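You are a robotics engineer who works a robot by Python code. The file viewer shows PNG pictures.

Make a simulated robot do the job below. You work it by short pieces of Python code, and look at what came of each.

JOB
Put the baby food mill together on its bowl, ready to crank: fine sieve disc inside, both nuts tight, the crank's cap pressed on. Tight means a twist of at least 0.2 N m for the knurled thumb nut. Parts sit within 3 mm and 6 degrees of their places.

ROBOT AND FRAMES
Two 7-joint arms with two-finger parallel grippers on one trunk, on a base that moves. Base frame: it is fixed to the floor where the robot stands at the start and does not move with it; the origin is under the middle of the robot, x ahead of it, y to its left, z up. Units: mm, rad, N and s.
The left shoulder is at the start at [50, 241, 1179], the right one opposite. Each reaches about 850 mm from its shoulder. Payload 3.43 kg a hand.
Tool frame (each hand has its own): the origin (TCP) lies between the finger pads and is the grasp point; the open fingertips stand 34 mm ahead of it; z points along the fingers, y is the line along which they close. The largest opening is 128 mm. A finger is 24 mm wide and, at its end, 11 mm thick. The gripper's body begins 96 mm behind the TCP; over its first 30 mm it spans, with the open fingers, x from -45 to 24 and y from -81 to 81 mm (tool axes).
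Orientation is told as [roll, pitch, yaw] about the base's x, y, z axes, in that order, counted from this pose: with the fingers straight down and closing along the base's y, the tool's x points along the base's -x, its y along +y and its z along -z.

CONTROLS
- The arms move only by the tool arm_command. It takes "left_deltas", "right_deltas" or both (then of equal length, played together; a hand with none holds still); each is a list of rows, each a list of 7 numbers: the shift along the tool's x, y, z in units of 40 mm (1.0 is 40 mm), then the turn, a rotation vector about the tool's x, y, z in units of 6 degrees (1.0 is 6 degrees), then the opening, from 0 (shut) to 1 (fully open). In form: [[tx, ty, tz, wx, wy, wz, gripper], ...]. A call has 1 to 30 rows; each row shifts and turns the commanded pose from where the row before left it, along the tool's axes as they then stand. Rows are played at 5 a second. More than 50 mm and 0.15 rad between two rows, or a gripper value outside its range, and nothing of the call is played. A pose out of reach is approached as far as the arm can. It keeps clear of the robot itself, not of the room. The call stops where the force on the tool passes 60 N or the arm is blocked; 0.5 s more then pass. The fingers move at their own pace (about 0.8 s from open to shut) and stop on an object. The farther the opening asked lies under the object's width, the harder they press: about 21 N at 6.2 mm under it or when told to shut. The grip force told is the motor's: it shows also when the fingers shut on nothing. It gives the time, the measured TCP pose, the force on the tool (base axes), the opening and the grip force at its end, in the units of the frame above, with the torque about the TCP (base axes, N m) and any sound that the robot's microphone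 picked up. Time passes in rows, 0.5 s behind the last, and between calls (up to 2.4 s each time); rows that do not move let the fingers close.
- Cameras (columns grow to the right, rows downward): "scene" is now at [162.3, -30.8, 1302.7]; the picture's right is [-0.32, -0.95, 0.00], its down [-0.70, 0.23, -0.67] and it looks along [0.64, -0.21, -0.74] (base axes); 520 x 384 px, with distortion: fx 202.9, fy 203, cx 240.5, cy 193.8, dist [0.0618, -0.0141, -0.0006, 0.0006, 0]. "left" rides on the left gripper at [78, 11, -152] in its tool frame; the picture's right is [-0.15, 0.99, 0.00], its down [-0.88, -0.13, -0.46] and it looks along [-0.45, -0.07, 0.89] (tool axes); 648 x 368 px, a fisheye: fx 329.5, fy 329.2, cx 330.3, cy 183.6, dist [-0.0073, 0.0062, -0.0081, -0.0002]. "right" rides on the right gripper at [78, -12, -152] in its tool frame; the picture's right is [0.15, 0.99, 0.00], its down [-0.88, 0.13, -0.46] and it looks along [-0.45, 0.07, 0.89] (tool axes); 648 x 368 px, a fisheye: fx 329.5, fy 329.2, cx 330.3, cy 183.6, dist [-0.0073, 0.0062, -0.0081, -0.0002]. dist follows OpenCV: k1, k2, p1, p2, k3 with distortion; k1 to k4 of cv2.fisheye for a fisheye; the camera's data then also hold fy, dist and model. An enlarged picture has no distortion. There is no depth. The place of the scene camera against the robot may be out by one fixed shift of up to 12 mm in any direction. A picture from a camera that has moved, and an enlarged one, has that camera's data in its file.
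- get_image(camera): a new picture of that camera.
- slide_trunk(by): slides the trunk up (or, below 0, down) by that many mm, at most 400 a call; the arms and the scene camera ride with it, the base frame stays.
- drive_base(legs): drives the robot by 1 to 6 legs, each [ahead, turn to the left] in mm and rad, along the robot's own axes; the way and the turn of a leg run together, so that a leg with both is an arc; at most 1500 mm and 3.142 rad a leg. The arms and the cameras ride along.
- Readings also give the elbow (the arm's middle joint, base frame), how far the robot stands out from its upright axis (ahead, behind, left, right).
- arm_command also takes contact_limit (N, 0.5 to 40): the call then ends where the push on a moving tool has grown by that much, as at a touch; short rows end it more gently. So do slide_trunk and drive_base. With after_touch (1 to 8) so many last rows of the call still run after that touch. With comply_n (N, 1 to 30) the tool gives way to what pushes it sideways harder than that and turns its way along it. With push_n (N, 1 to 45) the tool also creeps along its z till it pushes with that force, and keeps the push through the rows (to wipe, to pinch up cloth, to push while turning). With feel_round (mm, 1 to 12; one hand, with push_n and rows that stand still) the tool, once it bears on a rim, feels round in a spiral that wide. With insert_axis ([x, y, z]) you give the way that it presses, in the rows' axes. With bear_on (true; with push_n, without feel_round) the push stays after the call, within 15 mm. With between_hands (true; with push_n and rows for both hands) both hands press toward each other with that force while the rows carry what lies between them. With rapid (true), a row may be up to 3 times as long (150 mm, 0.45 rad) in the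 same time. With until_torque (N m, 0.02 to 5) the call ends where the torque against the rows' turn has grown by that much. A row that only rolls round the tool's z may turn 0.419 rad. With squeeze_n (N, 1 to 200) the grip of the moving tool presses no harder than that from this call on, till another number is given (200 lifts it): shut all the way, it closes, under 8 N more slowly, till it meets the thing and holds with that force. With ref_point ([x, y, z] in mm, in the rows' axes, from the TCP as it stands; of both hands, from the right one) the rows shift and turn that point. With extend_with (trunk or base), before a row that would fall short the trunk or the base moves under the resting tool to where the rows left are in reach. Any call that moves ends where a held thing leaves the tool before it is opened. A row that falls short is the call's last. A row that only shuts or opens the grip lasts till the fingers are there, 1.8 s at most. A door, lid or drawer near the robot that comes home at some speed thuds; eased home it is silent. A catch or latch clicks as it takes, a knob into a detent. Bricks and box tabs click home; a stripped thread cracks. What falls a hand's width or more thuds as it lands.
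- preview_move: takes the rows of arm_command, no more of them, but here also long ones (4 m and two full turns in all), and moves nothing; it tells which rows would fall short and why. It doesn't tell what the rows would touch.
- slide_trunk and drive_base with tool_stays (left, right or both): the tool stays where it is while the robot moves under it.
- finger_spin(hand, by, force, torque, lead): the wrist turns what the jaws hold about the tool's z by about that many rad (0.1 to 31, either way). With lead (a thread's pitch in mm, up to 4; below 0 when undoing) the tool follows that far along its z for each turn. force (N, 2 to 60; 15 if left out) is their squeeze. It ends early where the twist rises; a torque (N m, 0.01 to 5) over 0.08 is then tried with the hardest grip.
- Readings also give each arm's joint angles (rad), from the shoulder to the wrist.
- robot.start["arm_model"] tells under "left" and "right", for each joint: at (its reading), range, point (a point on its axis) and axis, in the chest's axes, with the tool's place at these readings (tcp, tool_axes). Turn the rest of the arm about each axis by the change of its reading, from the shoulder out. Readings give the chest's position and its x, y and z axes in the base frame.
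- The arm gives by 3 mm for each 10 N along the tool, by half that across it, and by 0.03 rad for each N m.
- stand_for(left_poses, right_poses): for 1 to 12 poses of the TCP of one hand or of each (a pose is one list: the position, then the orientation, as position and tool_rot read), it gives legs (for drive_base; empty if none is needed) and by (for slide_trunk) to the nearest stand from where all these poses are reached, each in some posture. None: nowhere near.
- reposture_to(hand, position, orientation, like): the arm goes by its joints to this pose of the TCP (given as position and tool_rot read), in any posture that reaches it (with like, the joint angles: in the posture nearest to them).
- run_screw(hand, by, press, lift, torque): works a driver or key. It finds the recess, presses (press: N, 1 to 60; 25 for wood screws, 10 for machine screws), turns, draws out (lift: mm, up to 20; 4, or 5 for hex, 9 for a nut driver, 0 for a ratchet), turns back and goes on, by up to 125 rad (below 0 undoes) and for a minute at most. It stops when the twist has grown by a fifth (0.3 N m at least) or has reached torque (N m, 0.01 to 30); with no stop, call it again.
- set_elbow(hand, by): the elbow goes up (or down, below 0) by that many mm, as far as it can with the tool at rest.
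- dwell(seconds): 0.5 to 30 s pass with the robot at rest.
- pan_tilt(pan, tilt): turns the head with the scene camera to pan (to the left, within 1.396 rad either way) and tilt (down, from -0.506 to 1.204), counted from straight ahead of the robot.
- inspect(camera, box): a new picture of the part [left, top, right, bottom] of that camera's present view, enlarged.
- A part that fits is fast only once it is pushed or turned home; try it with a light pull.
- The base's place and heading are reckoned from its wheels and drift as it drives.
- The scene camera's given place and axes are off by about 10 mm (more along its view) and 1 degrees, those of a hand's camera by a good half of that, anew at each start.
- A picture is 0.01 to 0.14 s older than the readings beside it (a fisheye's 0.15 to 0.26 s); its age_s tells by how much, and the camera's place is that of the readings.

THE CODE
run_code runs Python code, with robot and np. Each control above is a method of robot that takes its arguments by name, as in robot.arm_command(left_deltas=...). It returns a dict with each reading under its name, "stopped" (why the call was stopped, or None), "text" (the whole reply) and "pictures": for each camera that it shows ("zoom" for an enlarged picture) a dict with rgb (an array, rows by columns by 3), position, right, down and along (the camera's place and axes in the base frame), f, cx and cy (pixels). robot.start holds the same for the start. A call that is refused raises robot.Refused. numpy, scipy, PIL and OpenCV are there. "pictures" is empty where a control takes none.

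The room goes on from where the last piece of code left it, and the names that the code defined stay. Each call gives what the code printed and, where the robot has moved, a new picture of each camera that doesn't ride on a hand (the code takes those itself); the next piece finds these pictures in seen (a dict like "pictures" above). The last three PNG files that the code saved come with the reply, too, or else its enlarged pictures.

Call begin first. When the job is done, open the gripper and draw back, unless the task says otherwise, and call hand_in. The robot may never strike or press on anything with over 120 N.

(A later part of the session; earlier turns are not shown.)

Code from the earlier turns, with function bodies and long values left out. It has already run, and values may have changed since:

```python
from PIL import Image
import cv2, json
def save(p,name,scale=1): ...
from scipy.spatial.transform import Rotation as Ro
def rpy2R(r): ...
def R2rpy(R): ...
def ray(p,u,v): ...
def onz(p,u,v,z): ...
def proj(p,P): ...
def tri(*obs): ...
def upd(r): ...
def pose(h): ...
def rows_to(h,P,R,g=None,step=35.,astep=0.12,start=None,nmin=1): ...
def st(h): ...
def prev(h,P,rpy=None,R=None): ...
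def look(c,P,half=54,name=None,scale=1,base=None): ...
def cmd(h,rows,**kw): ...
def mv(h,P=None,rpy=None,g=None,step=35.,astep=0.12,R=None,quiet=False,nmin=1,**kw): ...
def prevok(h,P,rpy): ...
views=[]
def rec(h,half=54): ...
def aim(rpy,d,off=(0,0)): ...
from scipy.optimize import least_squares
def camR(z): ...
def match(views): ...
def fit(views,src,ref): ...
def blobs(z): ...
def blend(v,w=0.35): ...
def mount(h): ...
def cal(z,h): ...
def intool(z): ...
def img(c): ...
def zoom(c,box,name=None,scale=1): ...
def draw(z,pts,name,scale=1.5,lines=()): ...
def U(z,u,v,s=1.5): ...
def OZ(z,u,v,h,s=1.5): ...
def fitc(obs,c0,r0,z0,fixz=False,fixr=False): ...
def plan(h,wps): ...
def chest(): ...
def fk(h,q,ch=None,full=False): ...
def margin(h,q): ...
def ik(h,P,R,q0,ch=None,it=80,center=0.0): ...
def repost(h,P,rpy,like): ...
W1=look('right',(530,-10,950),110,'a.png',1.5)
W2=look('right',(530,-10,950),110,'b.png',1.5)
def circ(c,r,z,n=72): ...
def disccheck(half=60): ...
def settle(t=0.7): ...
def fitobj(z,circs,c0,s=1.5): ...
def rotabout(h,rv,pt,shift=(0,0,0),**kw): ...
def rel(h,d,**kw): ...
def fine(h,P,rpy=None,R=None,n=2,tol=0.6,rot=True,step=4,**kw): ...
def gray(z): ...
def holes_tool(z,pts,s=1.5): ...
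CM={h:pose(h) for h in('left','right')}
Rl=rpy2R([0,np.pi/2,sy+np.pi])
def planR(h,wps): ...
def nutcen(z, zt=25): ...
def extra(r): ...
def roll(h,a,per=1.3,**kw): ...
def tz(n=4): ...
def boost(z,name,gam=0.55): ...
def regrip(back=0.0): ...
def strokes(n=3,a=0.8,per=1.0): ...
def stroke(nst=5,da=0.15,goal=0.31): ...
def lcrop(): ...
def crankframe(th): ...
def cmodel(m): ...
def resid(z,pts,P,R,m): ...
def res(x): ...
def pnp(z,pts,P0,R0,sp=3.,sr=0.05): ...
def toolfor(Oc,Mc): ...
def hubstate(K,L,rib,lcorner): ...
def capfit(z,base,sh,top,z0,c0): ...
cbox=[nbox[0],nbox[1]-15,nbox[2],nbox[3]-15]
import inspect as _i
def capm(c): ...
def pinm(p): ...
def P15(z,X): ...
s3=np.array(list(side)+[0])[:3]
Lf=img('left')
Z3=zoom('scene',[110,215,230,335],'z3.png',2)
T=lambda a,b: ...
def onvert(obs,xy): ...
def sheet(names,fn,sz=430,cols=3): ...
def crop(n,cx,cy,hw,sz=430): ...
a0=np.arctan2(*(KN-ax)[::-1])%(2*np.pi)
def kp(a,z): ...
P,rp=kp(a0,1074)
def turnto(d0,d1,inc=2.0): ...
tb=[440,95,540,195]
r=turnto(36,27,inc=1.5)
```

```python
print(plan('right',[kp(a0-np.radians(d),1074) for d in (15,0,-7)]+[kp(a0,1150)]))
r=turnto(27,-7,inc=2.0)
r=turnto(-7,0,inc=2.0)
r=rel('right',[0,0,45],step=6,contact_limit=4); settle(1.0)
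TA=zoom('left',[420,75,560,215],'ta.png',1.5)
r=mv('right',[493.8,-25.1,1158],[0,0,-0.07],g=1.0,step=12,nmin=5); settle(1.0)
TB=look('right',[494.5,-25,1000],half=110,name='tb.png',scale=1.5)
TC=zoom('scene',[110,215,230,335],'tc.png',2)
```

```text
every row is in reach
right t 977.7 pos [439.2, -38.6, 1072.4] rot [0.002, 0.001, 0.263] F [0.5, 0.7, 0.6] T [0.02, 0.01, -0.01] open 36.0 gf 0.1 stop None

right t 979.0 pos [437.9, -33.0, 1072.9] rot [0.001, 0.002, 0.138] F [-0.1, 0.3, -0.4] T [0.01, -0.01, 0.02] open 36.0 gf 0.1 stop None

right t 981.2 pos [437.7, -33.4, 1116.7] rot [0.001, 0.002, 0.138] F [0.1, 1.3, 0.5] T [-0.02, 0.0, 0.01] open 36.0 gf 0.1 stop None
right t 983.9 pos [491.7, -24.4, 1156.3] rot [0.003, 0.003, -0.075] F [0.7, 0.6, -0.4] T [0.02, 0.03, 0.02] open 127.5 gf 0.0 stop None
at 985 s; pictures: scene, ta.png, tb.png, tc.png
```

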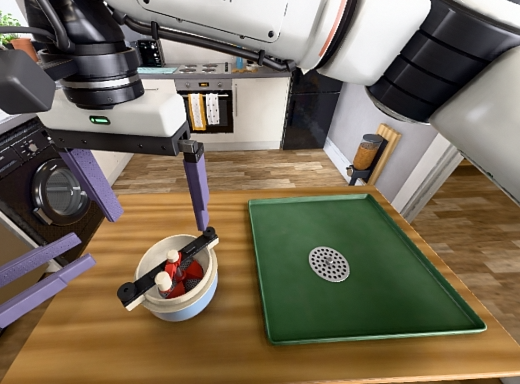

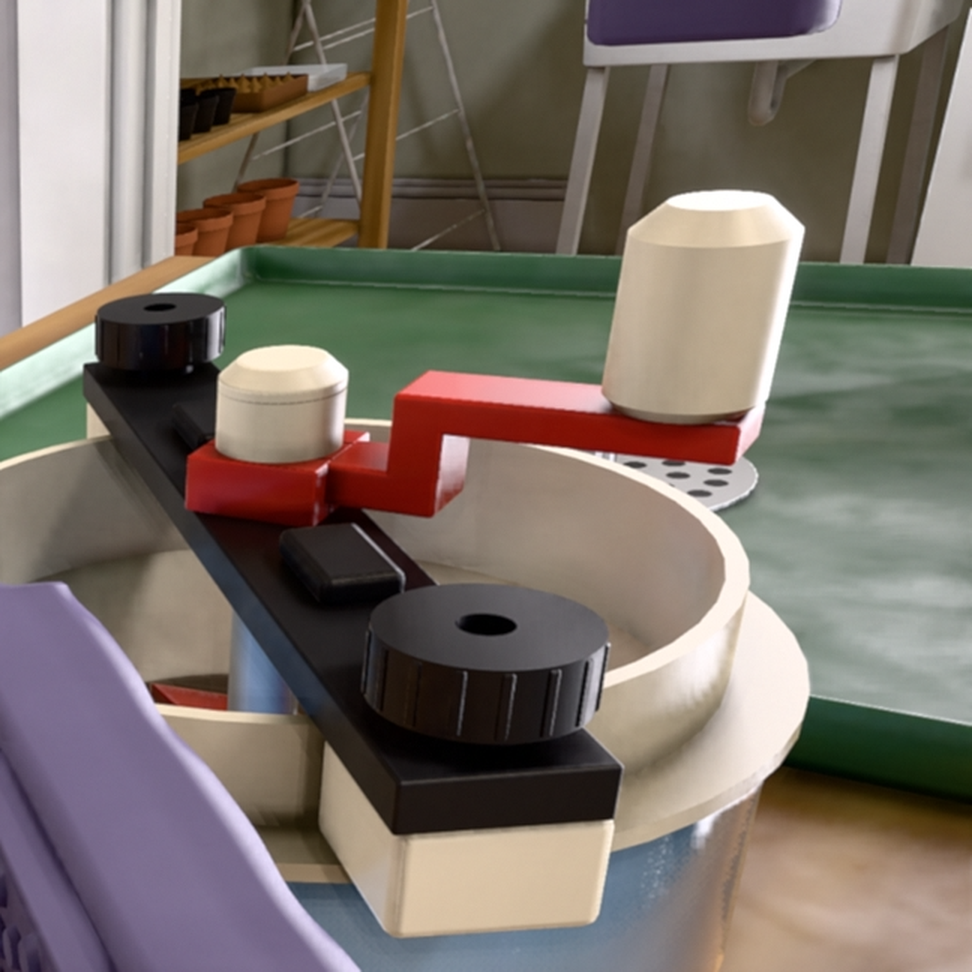

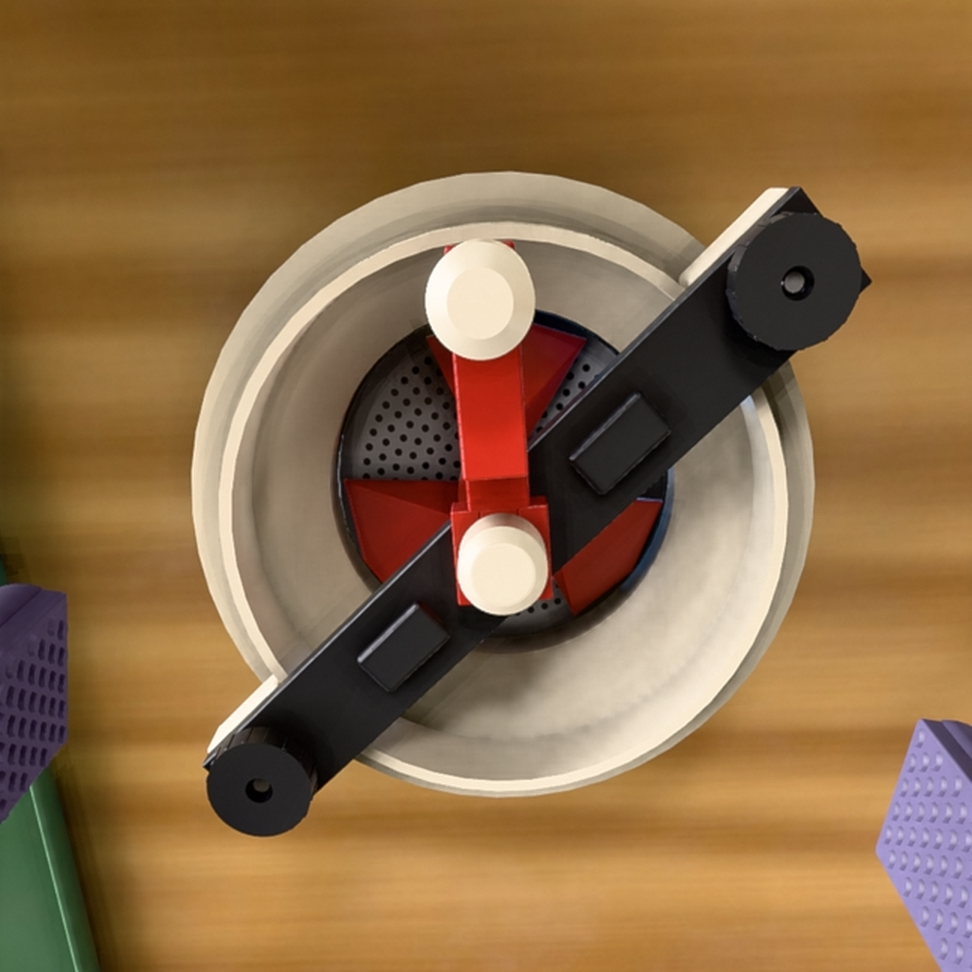

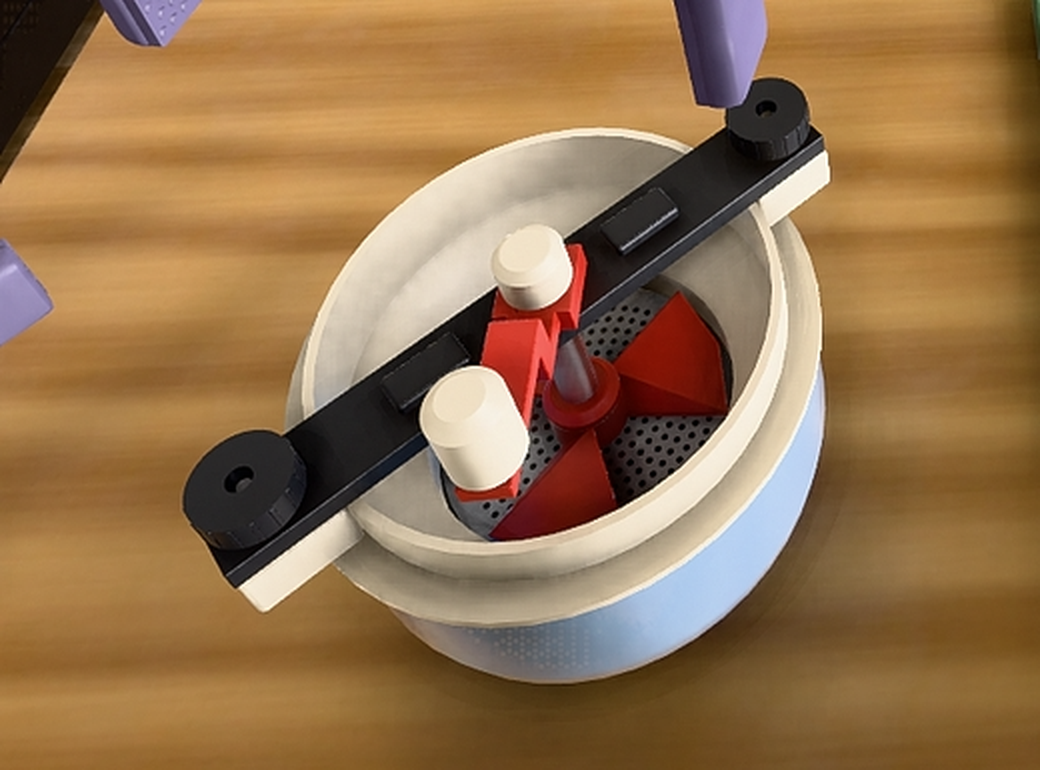

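```python
r=mv('left',g=0.05,nmin=5); settle(0.8)
Lf=img('left'); save(Lf,'l.png',2)
LA=zoom('left',[370,85,570,285],'la.png',1.5)
print(LA['position'],TC['position'],Z3['position'])
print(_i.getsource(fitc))
```

```text
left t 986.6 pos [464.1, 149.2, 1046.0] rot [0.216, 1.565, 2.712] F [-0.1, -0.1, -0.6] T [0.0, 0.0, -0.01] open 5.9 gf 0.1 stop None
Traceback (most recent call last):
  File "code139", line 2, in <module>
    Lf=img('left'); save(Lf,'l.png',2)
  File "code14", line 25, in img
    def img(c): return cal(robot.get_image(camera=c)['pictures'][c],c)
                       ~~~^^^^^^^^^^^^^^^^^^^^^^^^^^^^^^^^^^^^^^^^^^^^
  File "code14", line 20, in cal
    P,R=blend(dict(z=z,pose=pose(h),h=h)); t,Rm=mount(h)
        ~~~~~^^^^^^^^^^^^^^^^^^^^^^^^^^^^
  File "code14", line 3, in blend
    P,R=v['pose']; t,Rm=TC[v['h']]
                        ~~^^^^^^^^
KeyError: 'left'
at 987 s; pictures: scene
```

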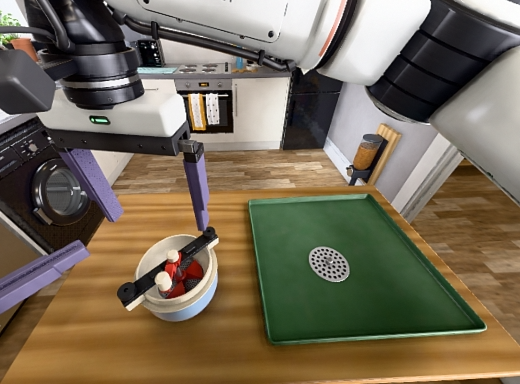

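```python
SC2=TC
import linecache
TC={'right':(np.mean([v['pose'][1].T@(v['z']['position']-v['pose'][0]) for v in views],0), Ro.from_matrix([v['pose'][1].T@camR(v['z']) for v in views]).mean().as_matrix())}
_M=np.array([[-0.147,-0.881,-0.451],[0.989,-0.131,-0.067],[0,-0.456,0.89]]); _u,_,_v=np.linalg.svd(_M)
TC['left']=(np.array([78,11,-152.]),_u@_v)
for z_,h_ in ((TB,'right'),(TA,'left')):
    P_,R_=z_['tool']; print(h_,R_.T@(z_['position']-P_),mount(h_)[0], np.abs(R_.T@np.array([z_['right'],z_['down'],z_['along']]).T-mount(h_)[1]).max())
Lf=img('left'); save(Lf,'l.png',2)
LA=zoom('left',[370,85,570,285],'la.png',1.5)
print(LA['position'],SC2['position'],Z3['position'])
```

```text
right [  74.269  -10.755 -143.049] [  74.269  -10.755 -143.049] 1.3322676295501878e-15
left [  71.266   10.41  -144.495] [  71.266   10.41  -144.495] 7.216449660063518e-16
[ 341.99   227.506 1118.726] [ 290.2 -166.1 1362.2] [ 290.2 -166.1 1360.1]
at 987 s; pictures: l.png, la.png
```

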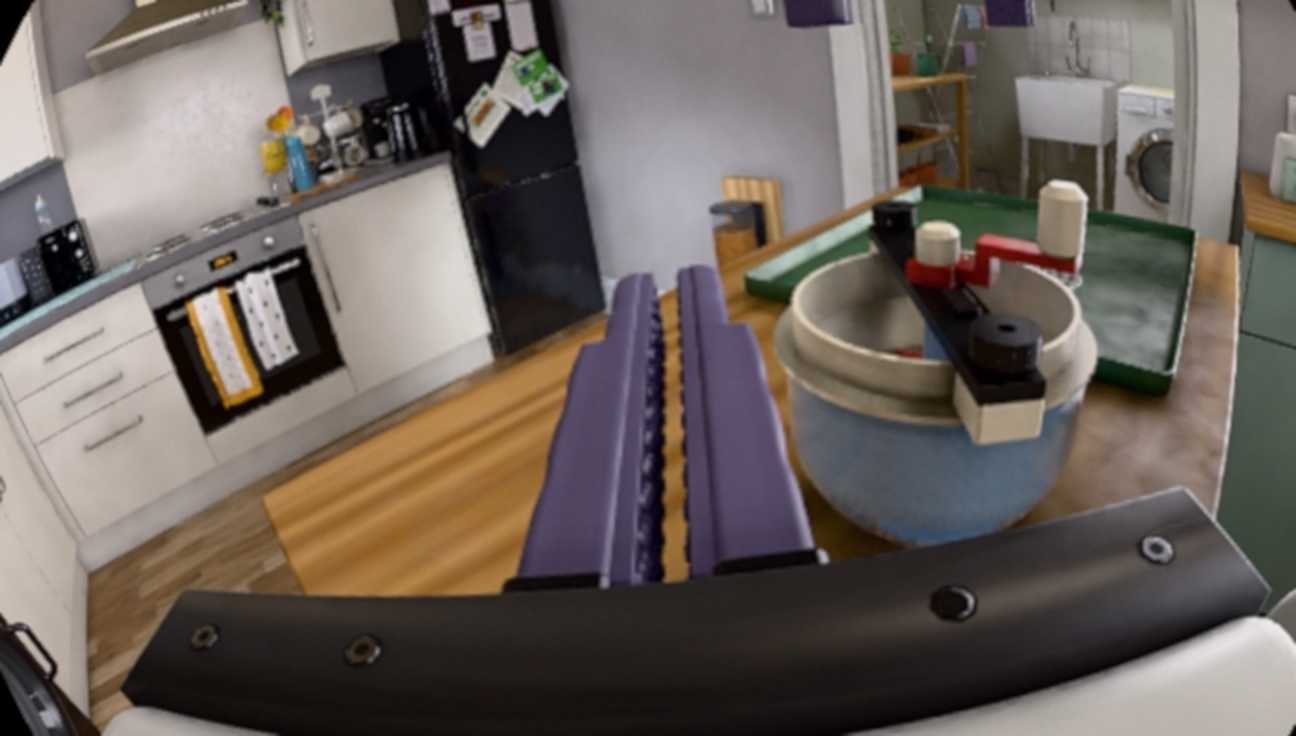

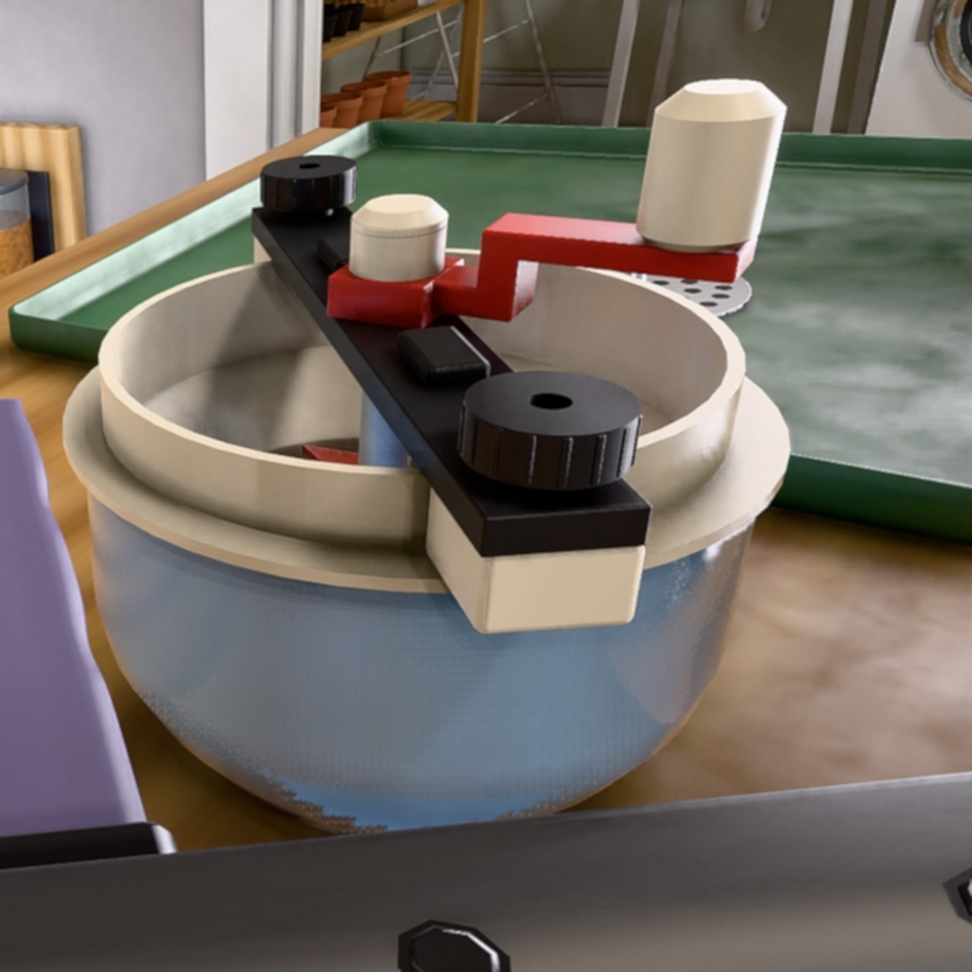

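```python
def az(z,u,v,s=1.5):
    o,d=ray(*U(z,u,v,s)); return np.arctan2(d[1],d[0]), np.degrees(np.arcsin(d[2]/np.linalg.norm(d)))
D=np.linalg.norm(LA['position'][:2]-[494,-23])
for nm,l,r_ in [('rim',(98,358),(746,362)),('flange',(63,437),(791,447)),('bowl',(88,505),(753,525)),('bowl2',(95,585),(739,600))]:
    (a,ea),(b,eb)=az(LA,*l),az(LA,*r_); print(nm,'lat',round(D*((a+b)/2+1.02),2),'R',round(D*np.sin((a-b)/2),1),round(ea,1),round(eb,1))
A=cv2.resize(Z3['rgb'],None,fx=2,fy=2,interpolation=cv2.INTER_CUBIC);B=cv2.resize(SC2['rgb'],None,fx=2,fy=2,interpolation=cv2.INTER_CUBIC)
print(A.shape)
# automatic silhouette of the blue bowl
def bowl_edge(z):
    a=z['rgb'].astype(float); m=((a[...,2]-a[...,0])>10).astype(np.uint8)
    m=cv2.morphologyEx(m,cv2.MORPH_OPEN,np.ones((3,3),np.uint8))
    n,lab,stt,_=cv2.connectedComponentsWithStats(m); 
    k=lab[int(650/2),int(620/2)]; return lab==k
for z_ in (Z3,SC2):
    m=bowl_edge(z_); ys,xs=np.nonzero(m); print(xs.min(),xs.max(),ys.min(),ys.max())
    for col in (240,280,320,360,390):
        v=np.nonzero(m[:,col])[0]; print(col,v.min(),v.max(),onz(z_,col,v.min(),983)[:2],onz(z_,col,v.max(),930)[:2])
Image.fromarray(np.hstack([A[330:720,260:880],B[330:720,260:880]])).save('cmp.png')
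```

```text
rim lat -0.96 R 69.2 -22.8 -22.6
flange lat -1.06 R 79.4 -26.3 -25.6
bowl lat -2.02 R 75.2 -29.6 -28.7
bowl2 lat -2.48 R 75.3 -33.4 -31.6
(770, 1040, 3)
271 413 190 333
Traceback (most recent call last):
  File "code142", line 17, in <module>
    v=np.nonzero(m[:,col])[0]; print(col,v.min(),v.max(),onz(z_,col,v.min(),983)[:2],onz(z_,col,v.max(),930)[:2])
                                         ~~~~~^^
ValueError: zero-size array to reduction operation minimum which has no identity
at 987 s; pictures: none, as the robot has not moved
```

```python
SC3=zoom('scene',[125,222,231,328],'sc3.png',1.5)
print(SC3['rgb'].shape)
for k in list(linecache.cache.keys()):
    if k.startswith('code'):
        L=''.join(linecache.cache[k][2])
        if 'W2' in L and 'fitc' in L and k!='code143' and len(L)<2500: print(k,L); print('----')
```

```text
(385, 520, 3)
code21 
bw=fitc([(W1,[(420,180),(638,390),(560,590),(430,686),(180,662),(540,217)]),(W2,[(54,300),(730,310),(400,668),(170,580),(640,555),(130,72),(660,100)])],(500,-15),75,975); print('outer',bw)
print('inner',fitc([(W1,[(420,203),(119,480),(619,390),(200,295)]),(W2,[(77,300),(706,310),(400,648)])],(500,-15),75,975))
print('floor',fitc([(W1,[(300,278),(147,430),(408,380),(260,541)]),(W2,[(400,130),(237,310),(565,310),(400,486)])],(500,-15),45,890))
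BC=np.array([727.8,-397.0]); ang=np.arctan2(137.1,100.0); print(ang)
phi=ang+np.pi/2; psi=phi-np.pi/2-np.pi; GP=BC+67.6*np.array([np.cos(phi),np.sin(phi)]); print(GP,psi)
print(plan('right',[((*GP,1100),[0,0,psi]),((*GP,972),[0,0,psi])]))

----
at 987 s; pictures: sc3.png
```

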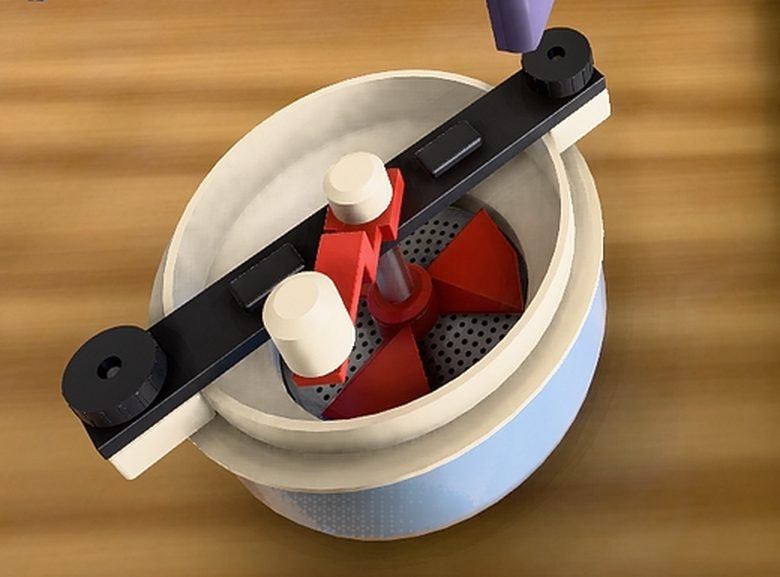

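```python
print('outer',fitc([(W1,[(420,180),(638,390),(560,590),(430,686),(180,662),(540,217)]),(W2,[(54,300),(730,310),(400,668),(170,580),(640,555),(130,72),(660,100)])],(500,-15),75,975))
print('inner',fitc([(W1,[(420,203),(119,480),(619,390),(200,295)]),(W2,[(77,300),(706,310),(400,648)])],(500,-15),75,975))
# body from left view
def fitring(z,pts,r,c0,z0):
    s=least_squares(lambda x:[np.linalg.norm(OZ(z,u,v,x[2])[:2]-x[:2])-r for u,v in pts],[*c0,z0]); return s.x,s.fun.round(1)
fl_L=fitring(LA,[(63,437),(75,475),(150,531),(250,571),(380,591),(700,548),(770,503),(791,447),(770,399),(85,380)],79.4,(494,-23),982); print('flange L',fl_L)
fl_S=fitring(SC3,[(604,250),(598,192),(587,314),(520,402),(450,459),(380,487),(310,493),(240,478),(200,450),(148,310),(155,280)],79.4,(494,-23),982); print('flange S',fl_S)
def clear(z,pts,c,zf,prof):
    out=[]
    for u,v in pts:
        o,d=ray(*U(z,u,v)); zs=np.linspace(-95,-2,187); P=o+np.outer((zf+zs-o[2])/d[2],d)
        out.append(np.min(np.linalg.norm(P[:,:2]-c,axis=1)-prof(zs)))
    return out
Lp=[(88,505),(95,585),(112,650),(150,710),(200,760),(260,800),(753,525),(739,600),(718,670),(680,730),(620,778),(565,808)]
Sp=[(605,300),(601,345),(580,405),(540,462),(480,511),(420,535),(370,541),(310,532),(270,510),(245,488)]
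def mk(p): return lambda zs: p[0]-p[1]*np.clip((-zs-p[2])/50,0,9)**p[3]
def res(x):
    pr=mk(x[2:6])
    return clear(LA,Lp,fl_L[0][:2]+x[:2],fl_L[0][2],pr)+clear(SC3,Sp,fl_S[0][:2]+x[:2],fl_S[0][2],pr)
s=least_squares(res,[0,0,75,20,25,2.5],diff_step=1e-3); print(s.x,np.round(s.fun,1))
draw(SC3,[OZ(SC3,u,v,950) for u,v in Sp],'a.png',lines=[circ(fl_S[0],79.4,fl_S[0][2])])
```

```text
outer (array([495.851, -24.204,  74.35 , 980.667]), np.float64(1.52))
inner (array([495.347, -23.97 ,  69.939, 979.338]), np.float64(0.87))
flange L (array([492.729, -20.19 , 980.396]), array([-0.7, -0.1, -0.6,  0.9,  0.6, -0.6, -0.4, -0.3,  0.7,  0.4]))
flange S (array([497.291, -23.357, 985.257]), array([ 0.5,  0.3, -0. , -1.9,  0. ,  0.6,  0.5,  0.6, -0.2, -0.1, -0.4]))
[-0.27  -1.546 74.74  31.554 51.258  1.521] [ 0.2 -0.2 -0.4  0.1  0.4 -0.  -0.2  0.3 -0.5 -0.3 -0.4 -0.2  0.2 -0.1 -0.2 -0.1  0.3  0.3  0.3  0.5  0.   0.1]
at 987 s; pictures: a.png
```

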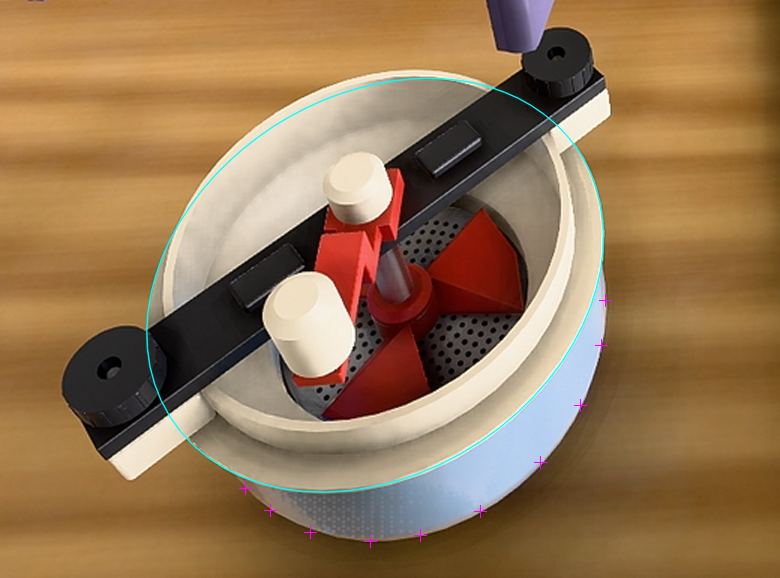

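```python
cp,e=tri(U(TA,283,356),U(TB,502,570)); print(cp,e)
r=mv('right',[cp[0],cp[1],1120],[0,0,-0.07],g=0.0,step=10,nmin=8)
r=mv('right',[cp[0],cp[1],1078],step=6,contact_limit=5); settle(0.7)
PA=zoom('left',[430,75,530,175],'pa.png',1.5)
PB=zoom('right',cbox,'pb.png',1.5)
```

```text
[ 493.869  -22.232 1031.912] [0.2, 0.2]
right t 989.5 pos [492.9, -23.0, 1120.1] rot [0.002, 0.001, -0.075] F [-0.5, -0.7, -0.3] T [0.0, 0.01, 0.0] open 0.0 gf 16.2 stop None
right t 991.6 pos [493.7, -21.7, 1075.2] rot [0.003, 0.001, -0.075] F [-0.1, 1.3, 0.2] T [-0.01, 0.0, 0.0] open 0.0 gf 16.1 stop None
at 992 s; pictures: scene, pa.png, pb.png
```

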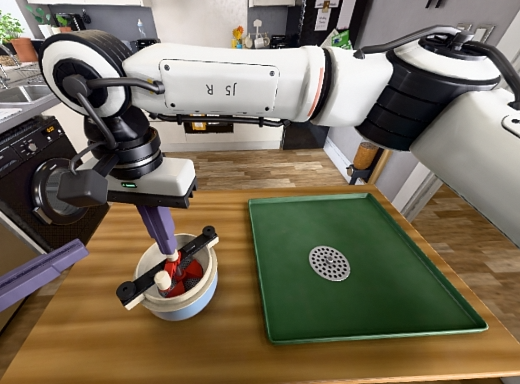

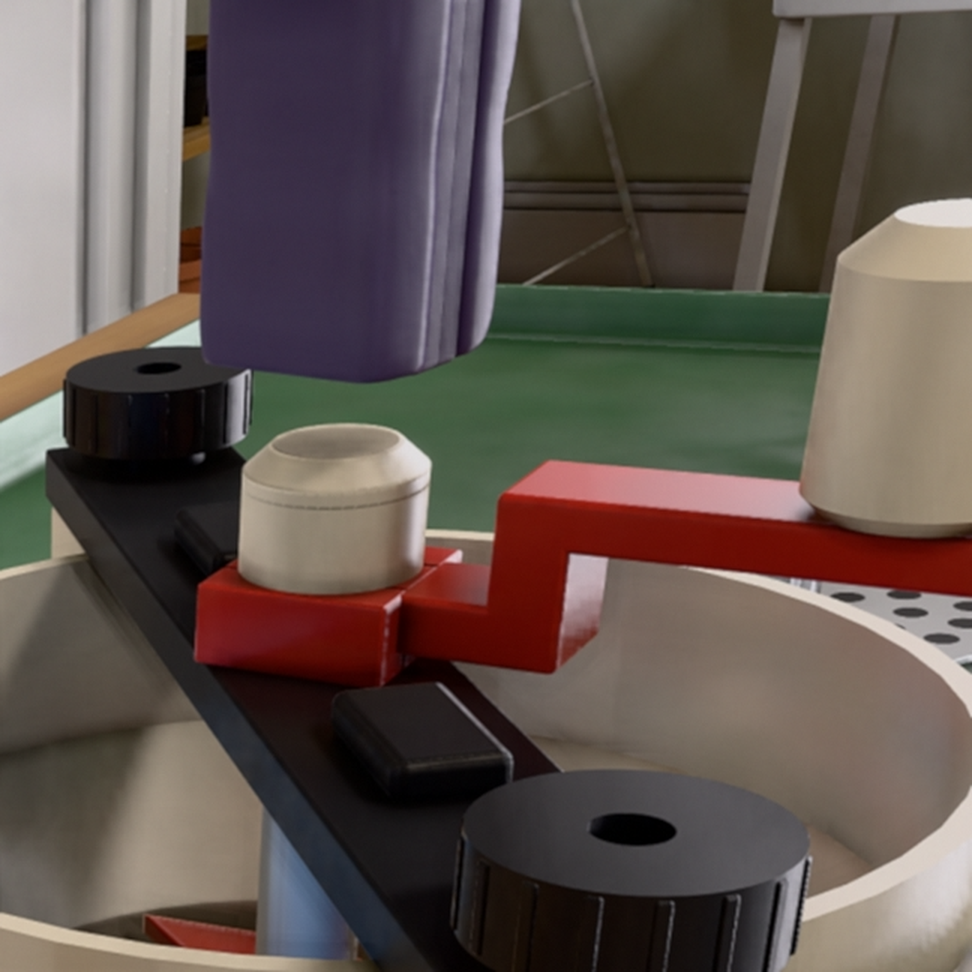

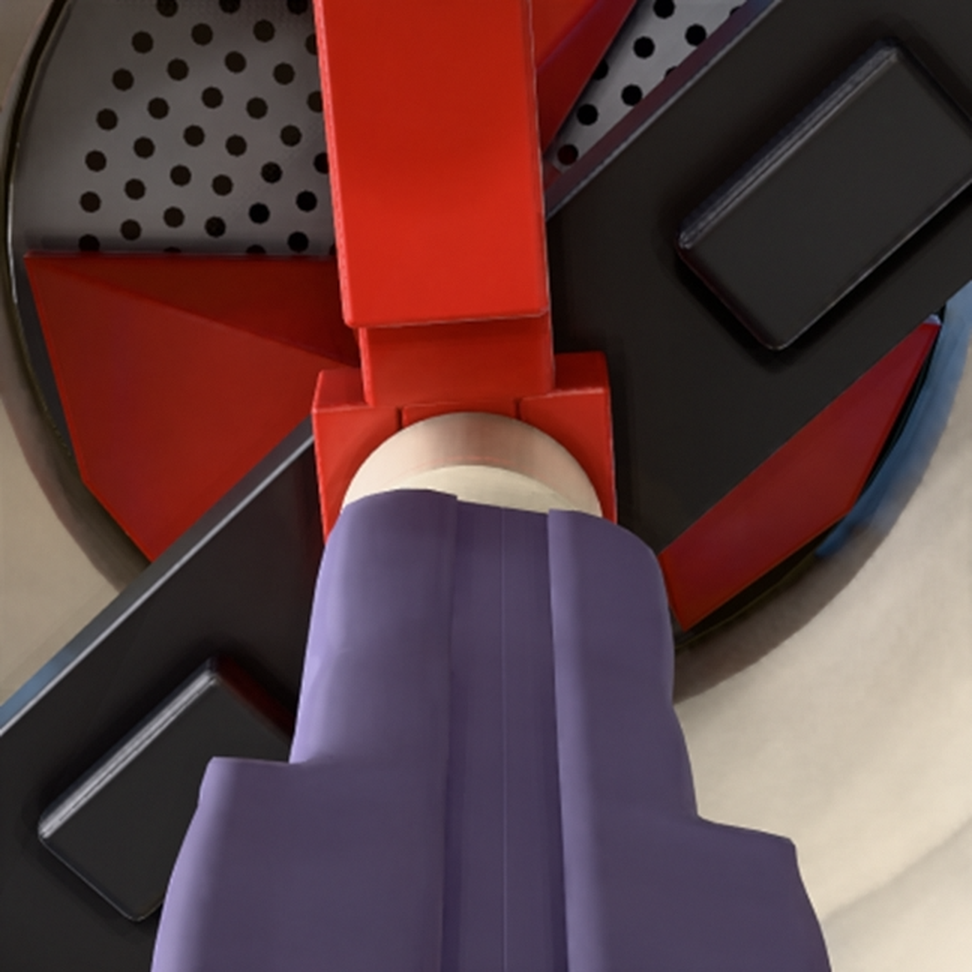

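```python
r=rel('right',[0,0,-8],step=1.5,contact_limit=6)
r=rel('right',[0,0,-8],step=0.5,contact_limit=18); print(extra(r)); settle(0.7); st('right')
PC=zoom('left',[430,75,530,175],'pc.png',1.5)
r=rel('right',[0,0,30],step=3); print(extra(r)); settle(1.0)
PD=zoom('left',[430,75,530,175],'pd.png',1.5)
```

```text
right t 993.9 pos [493.9, -21.7, 1069.9] rot [0.003, 0.001, -0.075] F [0.0, -0.7, 0.1] T [-0.02, -0.01, 0.01] open 0.0 gf 15.9 stop None
right t 997.2 pos [493.1, -23.2, 1066.8] rot [0.008, -0.003, -0.072] F [1.5, 1.6, 12.8] T [0.03, -0.05, 0.01] open 0.0 gf 16.4 stop None

right t 997.9 pos [493.0, -23.2, 1066.8] rot [0.008, -0.003, -0.072] F [1.9, 1.6, 12.8] T [0.07, -0.06, 0.03] open 0.0 gf 16.5 stop None
right t 1000.3 pos [493.0, -21.2, 1091.3] rot [0.001, 0.001, -0.073] F [-0.3, 0.3, -0.4] T [0.02, 0.03, -0.03] open 0.0 gf 16.5 stop None
at 1001 s; pictures: scene, pc.png, pd.png
```

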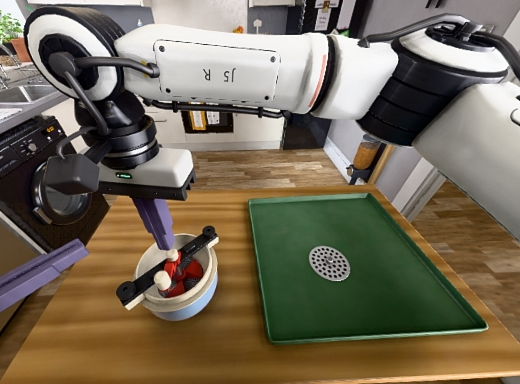

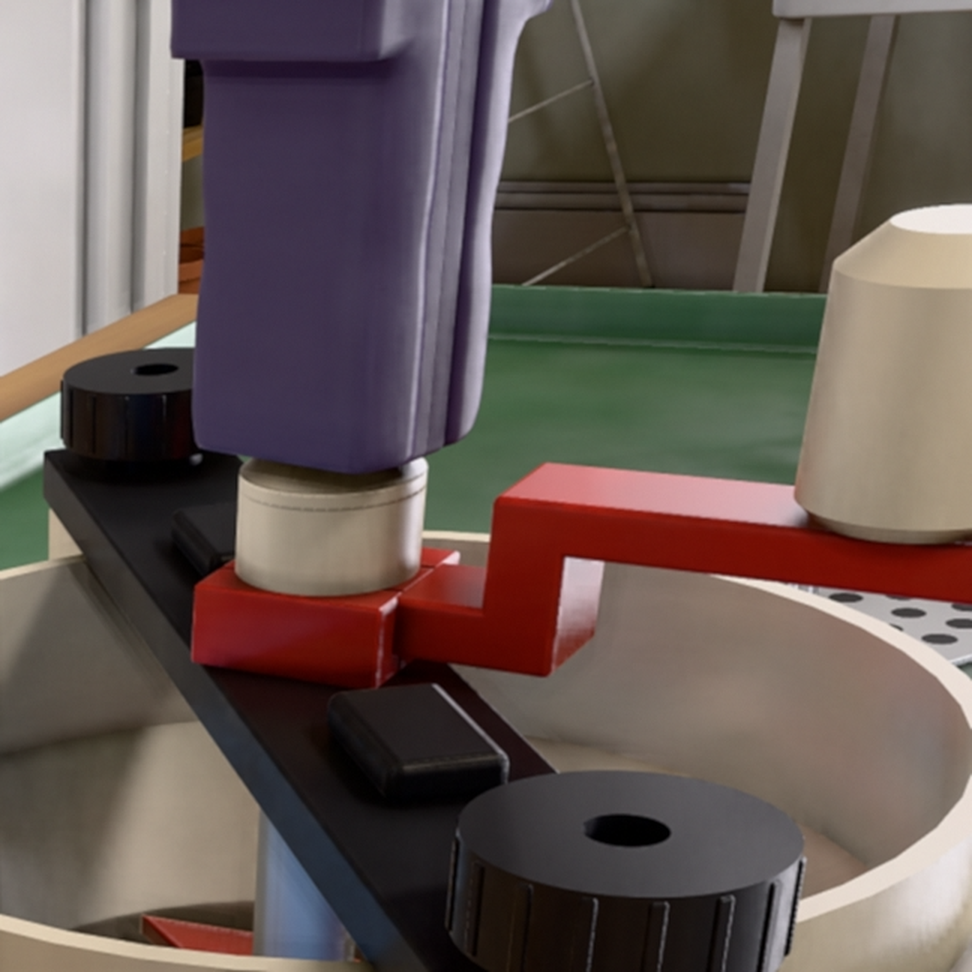

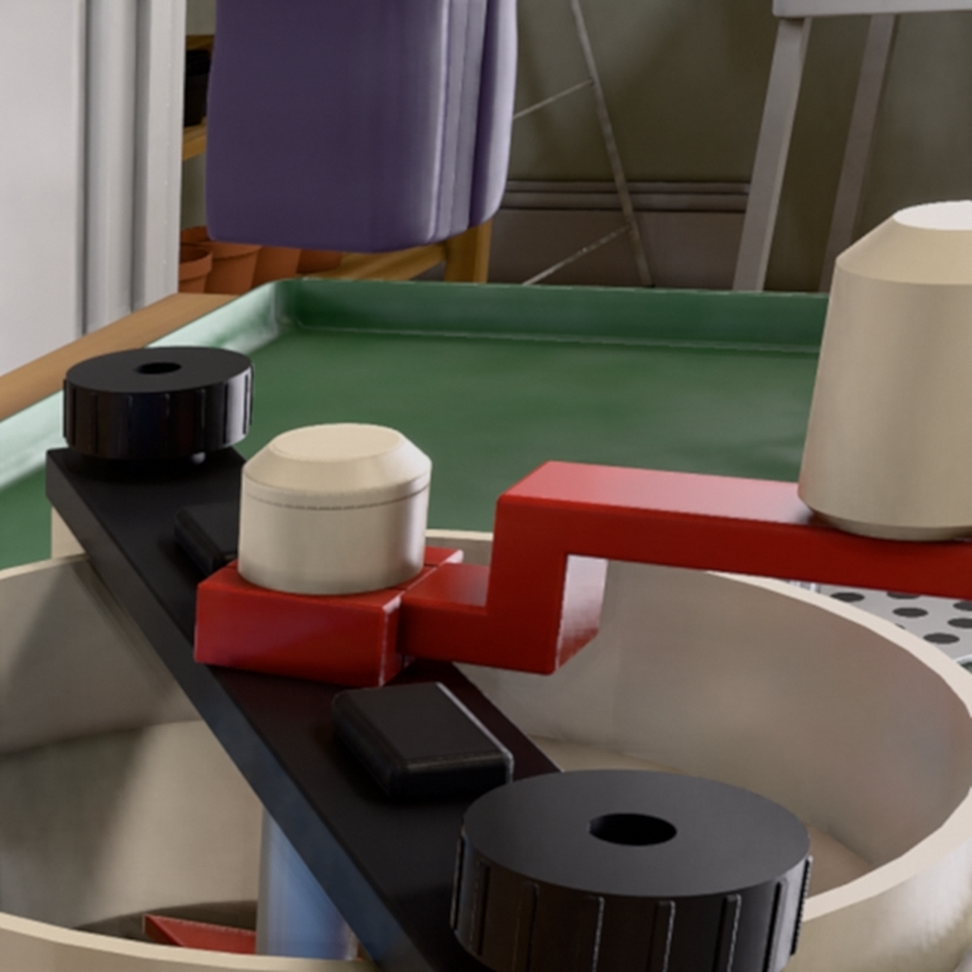

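```python
r=rel('right',[0,0,70],step=12,quiet=True)
print(plan('right',[((500,-170,1180),[0,0,-0.07])]))
r=mv('right',[500,-170,1180],[0,0,-0.07],g=1.0,step=15,nmin=6); print(extra(r))
P0=CM['left'][0]
print(planR('left',[(P0+s3*80+[0,0,30],Rl)]))
r=mv('left',P0+s3*80+[0,0,30],step=6,contact_limit=6)
r=mv('left',g=1.0,nmin=6); print(extra(r))
settle(2.0)
FS=zoom('scene',[105,215,235,335],'fs.png',2)
FR=look('right',[494,-23,990],half=95,name='fr.png',scale=1.5)
st('right');st('left')
```

```text
every row is in reach
right t 1005.3 pos [498.5, -170.2, 1179.1] rot [0.0, 0.002, -0.072] F [0.4, -0.5, 0.3] T [0.01, -0.01, -0.01] open 127.5 gf 0.1 stop None

every row is in reach
left t 1009.1 pos [511.9, 211.1, 1076.7] rot [0.094, 1.567, 2.589] F [-0.1, -0.1, -0.1] T [0.01, 0.03, 0.05] open 5.9 gf 0.0 stop None
left t 1011.7 pos [511.8, 211.0, 1076.6] rot [0.097, 1.565, 2.59] F [0.1, -0.7, 0.2] T [0.0, -0.03, 0.02] open 127.9 gf 0.1 stop None

right t 1013.7 pos [498.5, -170.3, 1179.2] rot [-0.002, 0.004, -0.073] F [-0.7, 0.8, 0.4] T [-0.02, 0.01, 0.03] open 127.5 gf 0.0 stop None
left t 1013.7 pos [511.8, 211.0, 1076.6] rot [0.094, 1.564, 2.591] F [0.7, -0.4, -0.1] T [0.04, 0.04, -0.01] open 127.9 gf 0.0 stop None
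at 1014 s; pictures: scene, fs.png, fr.png
```

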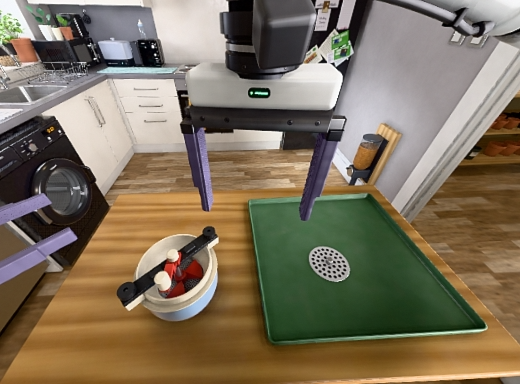

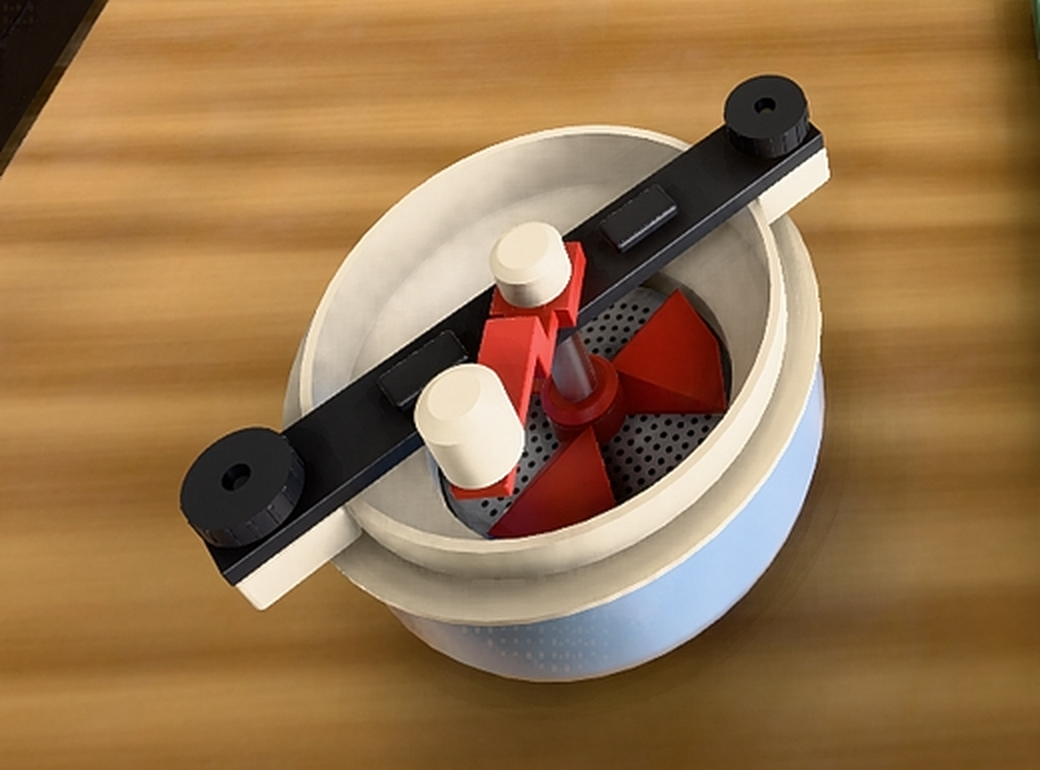

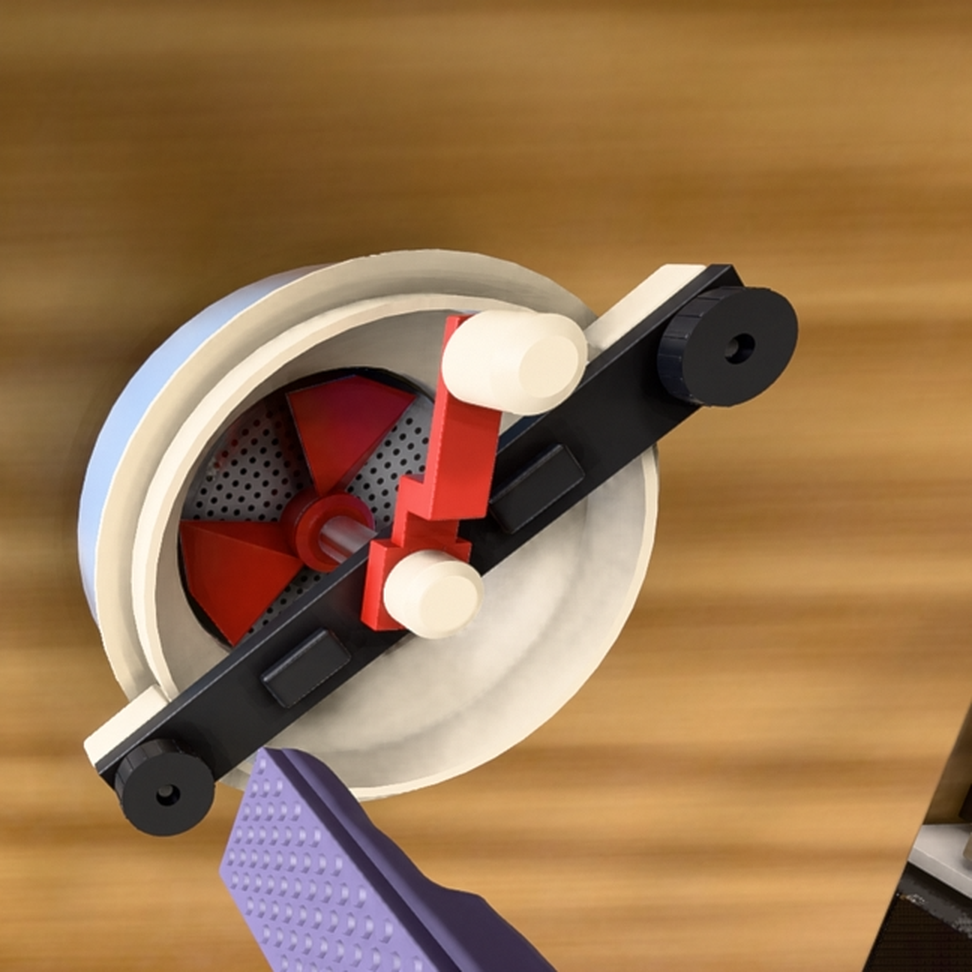

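Request:
hand_in()

```text
Handed in.
```

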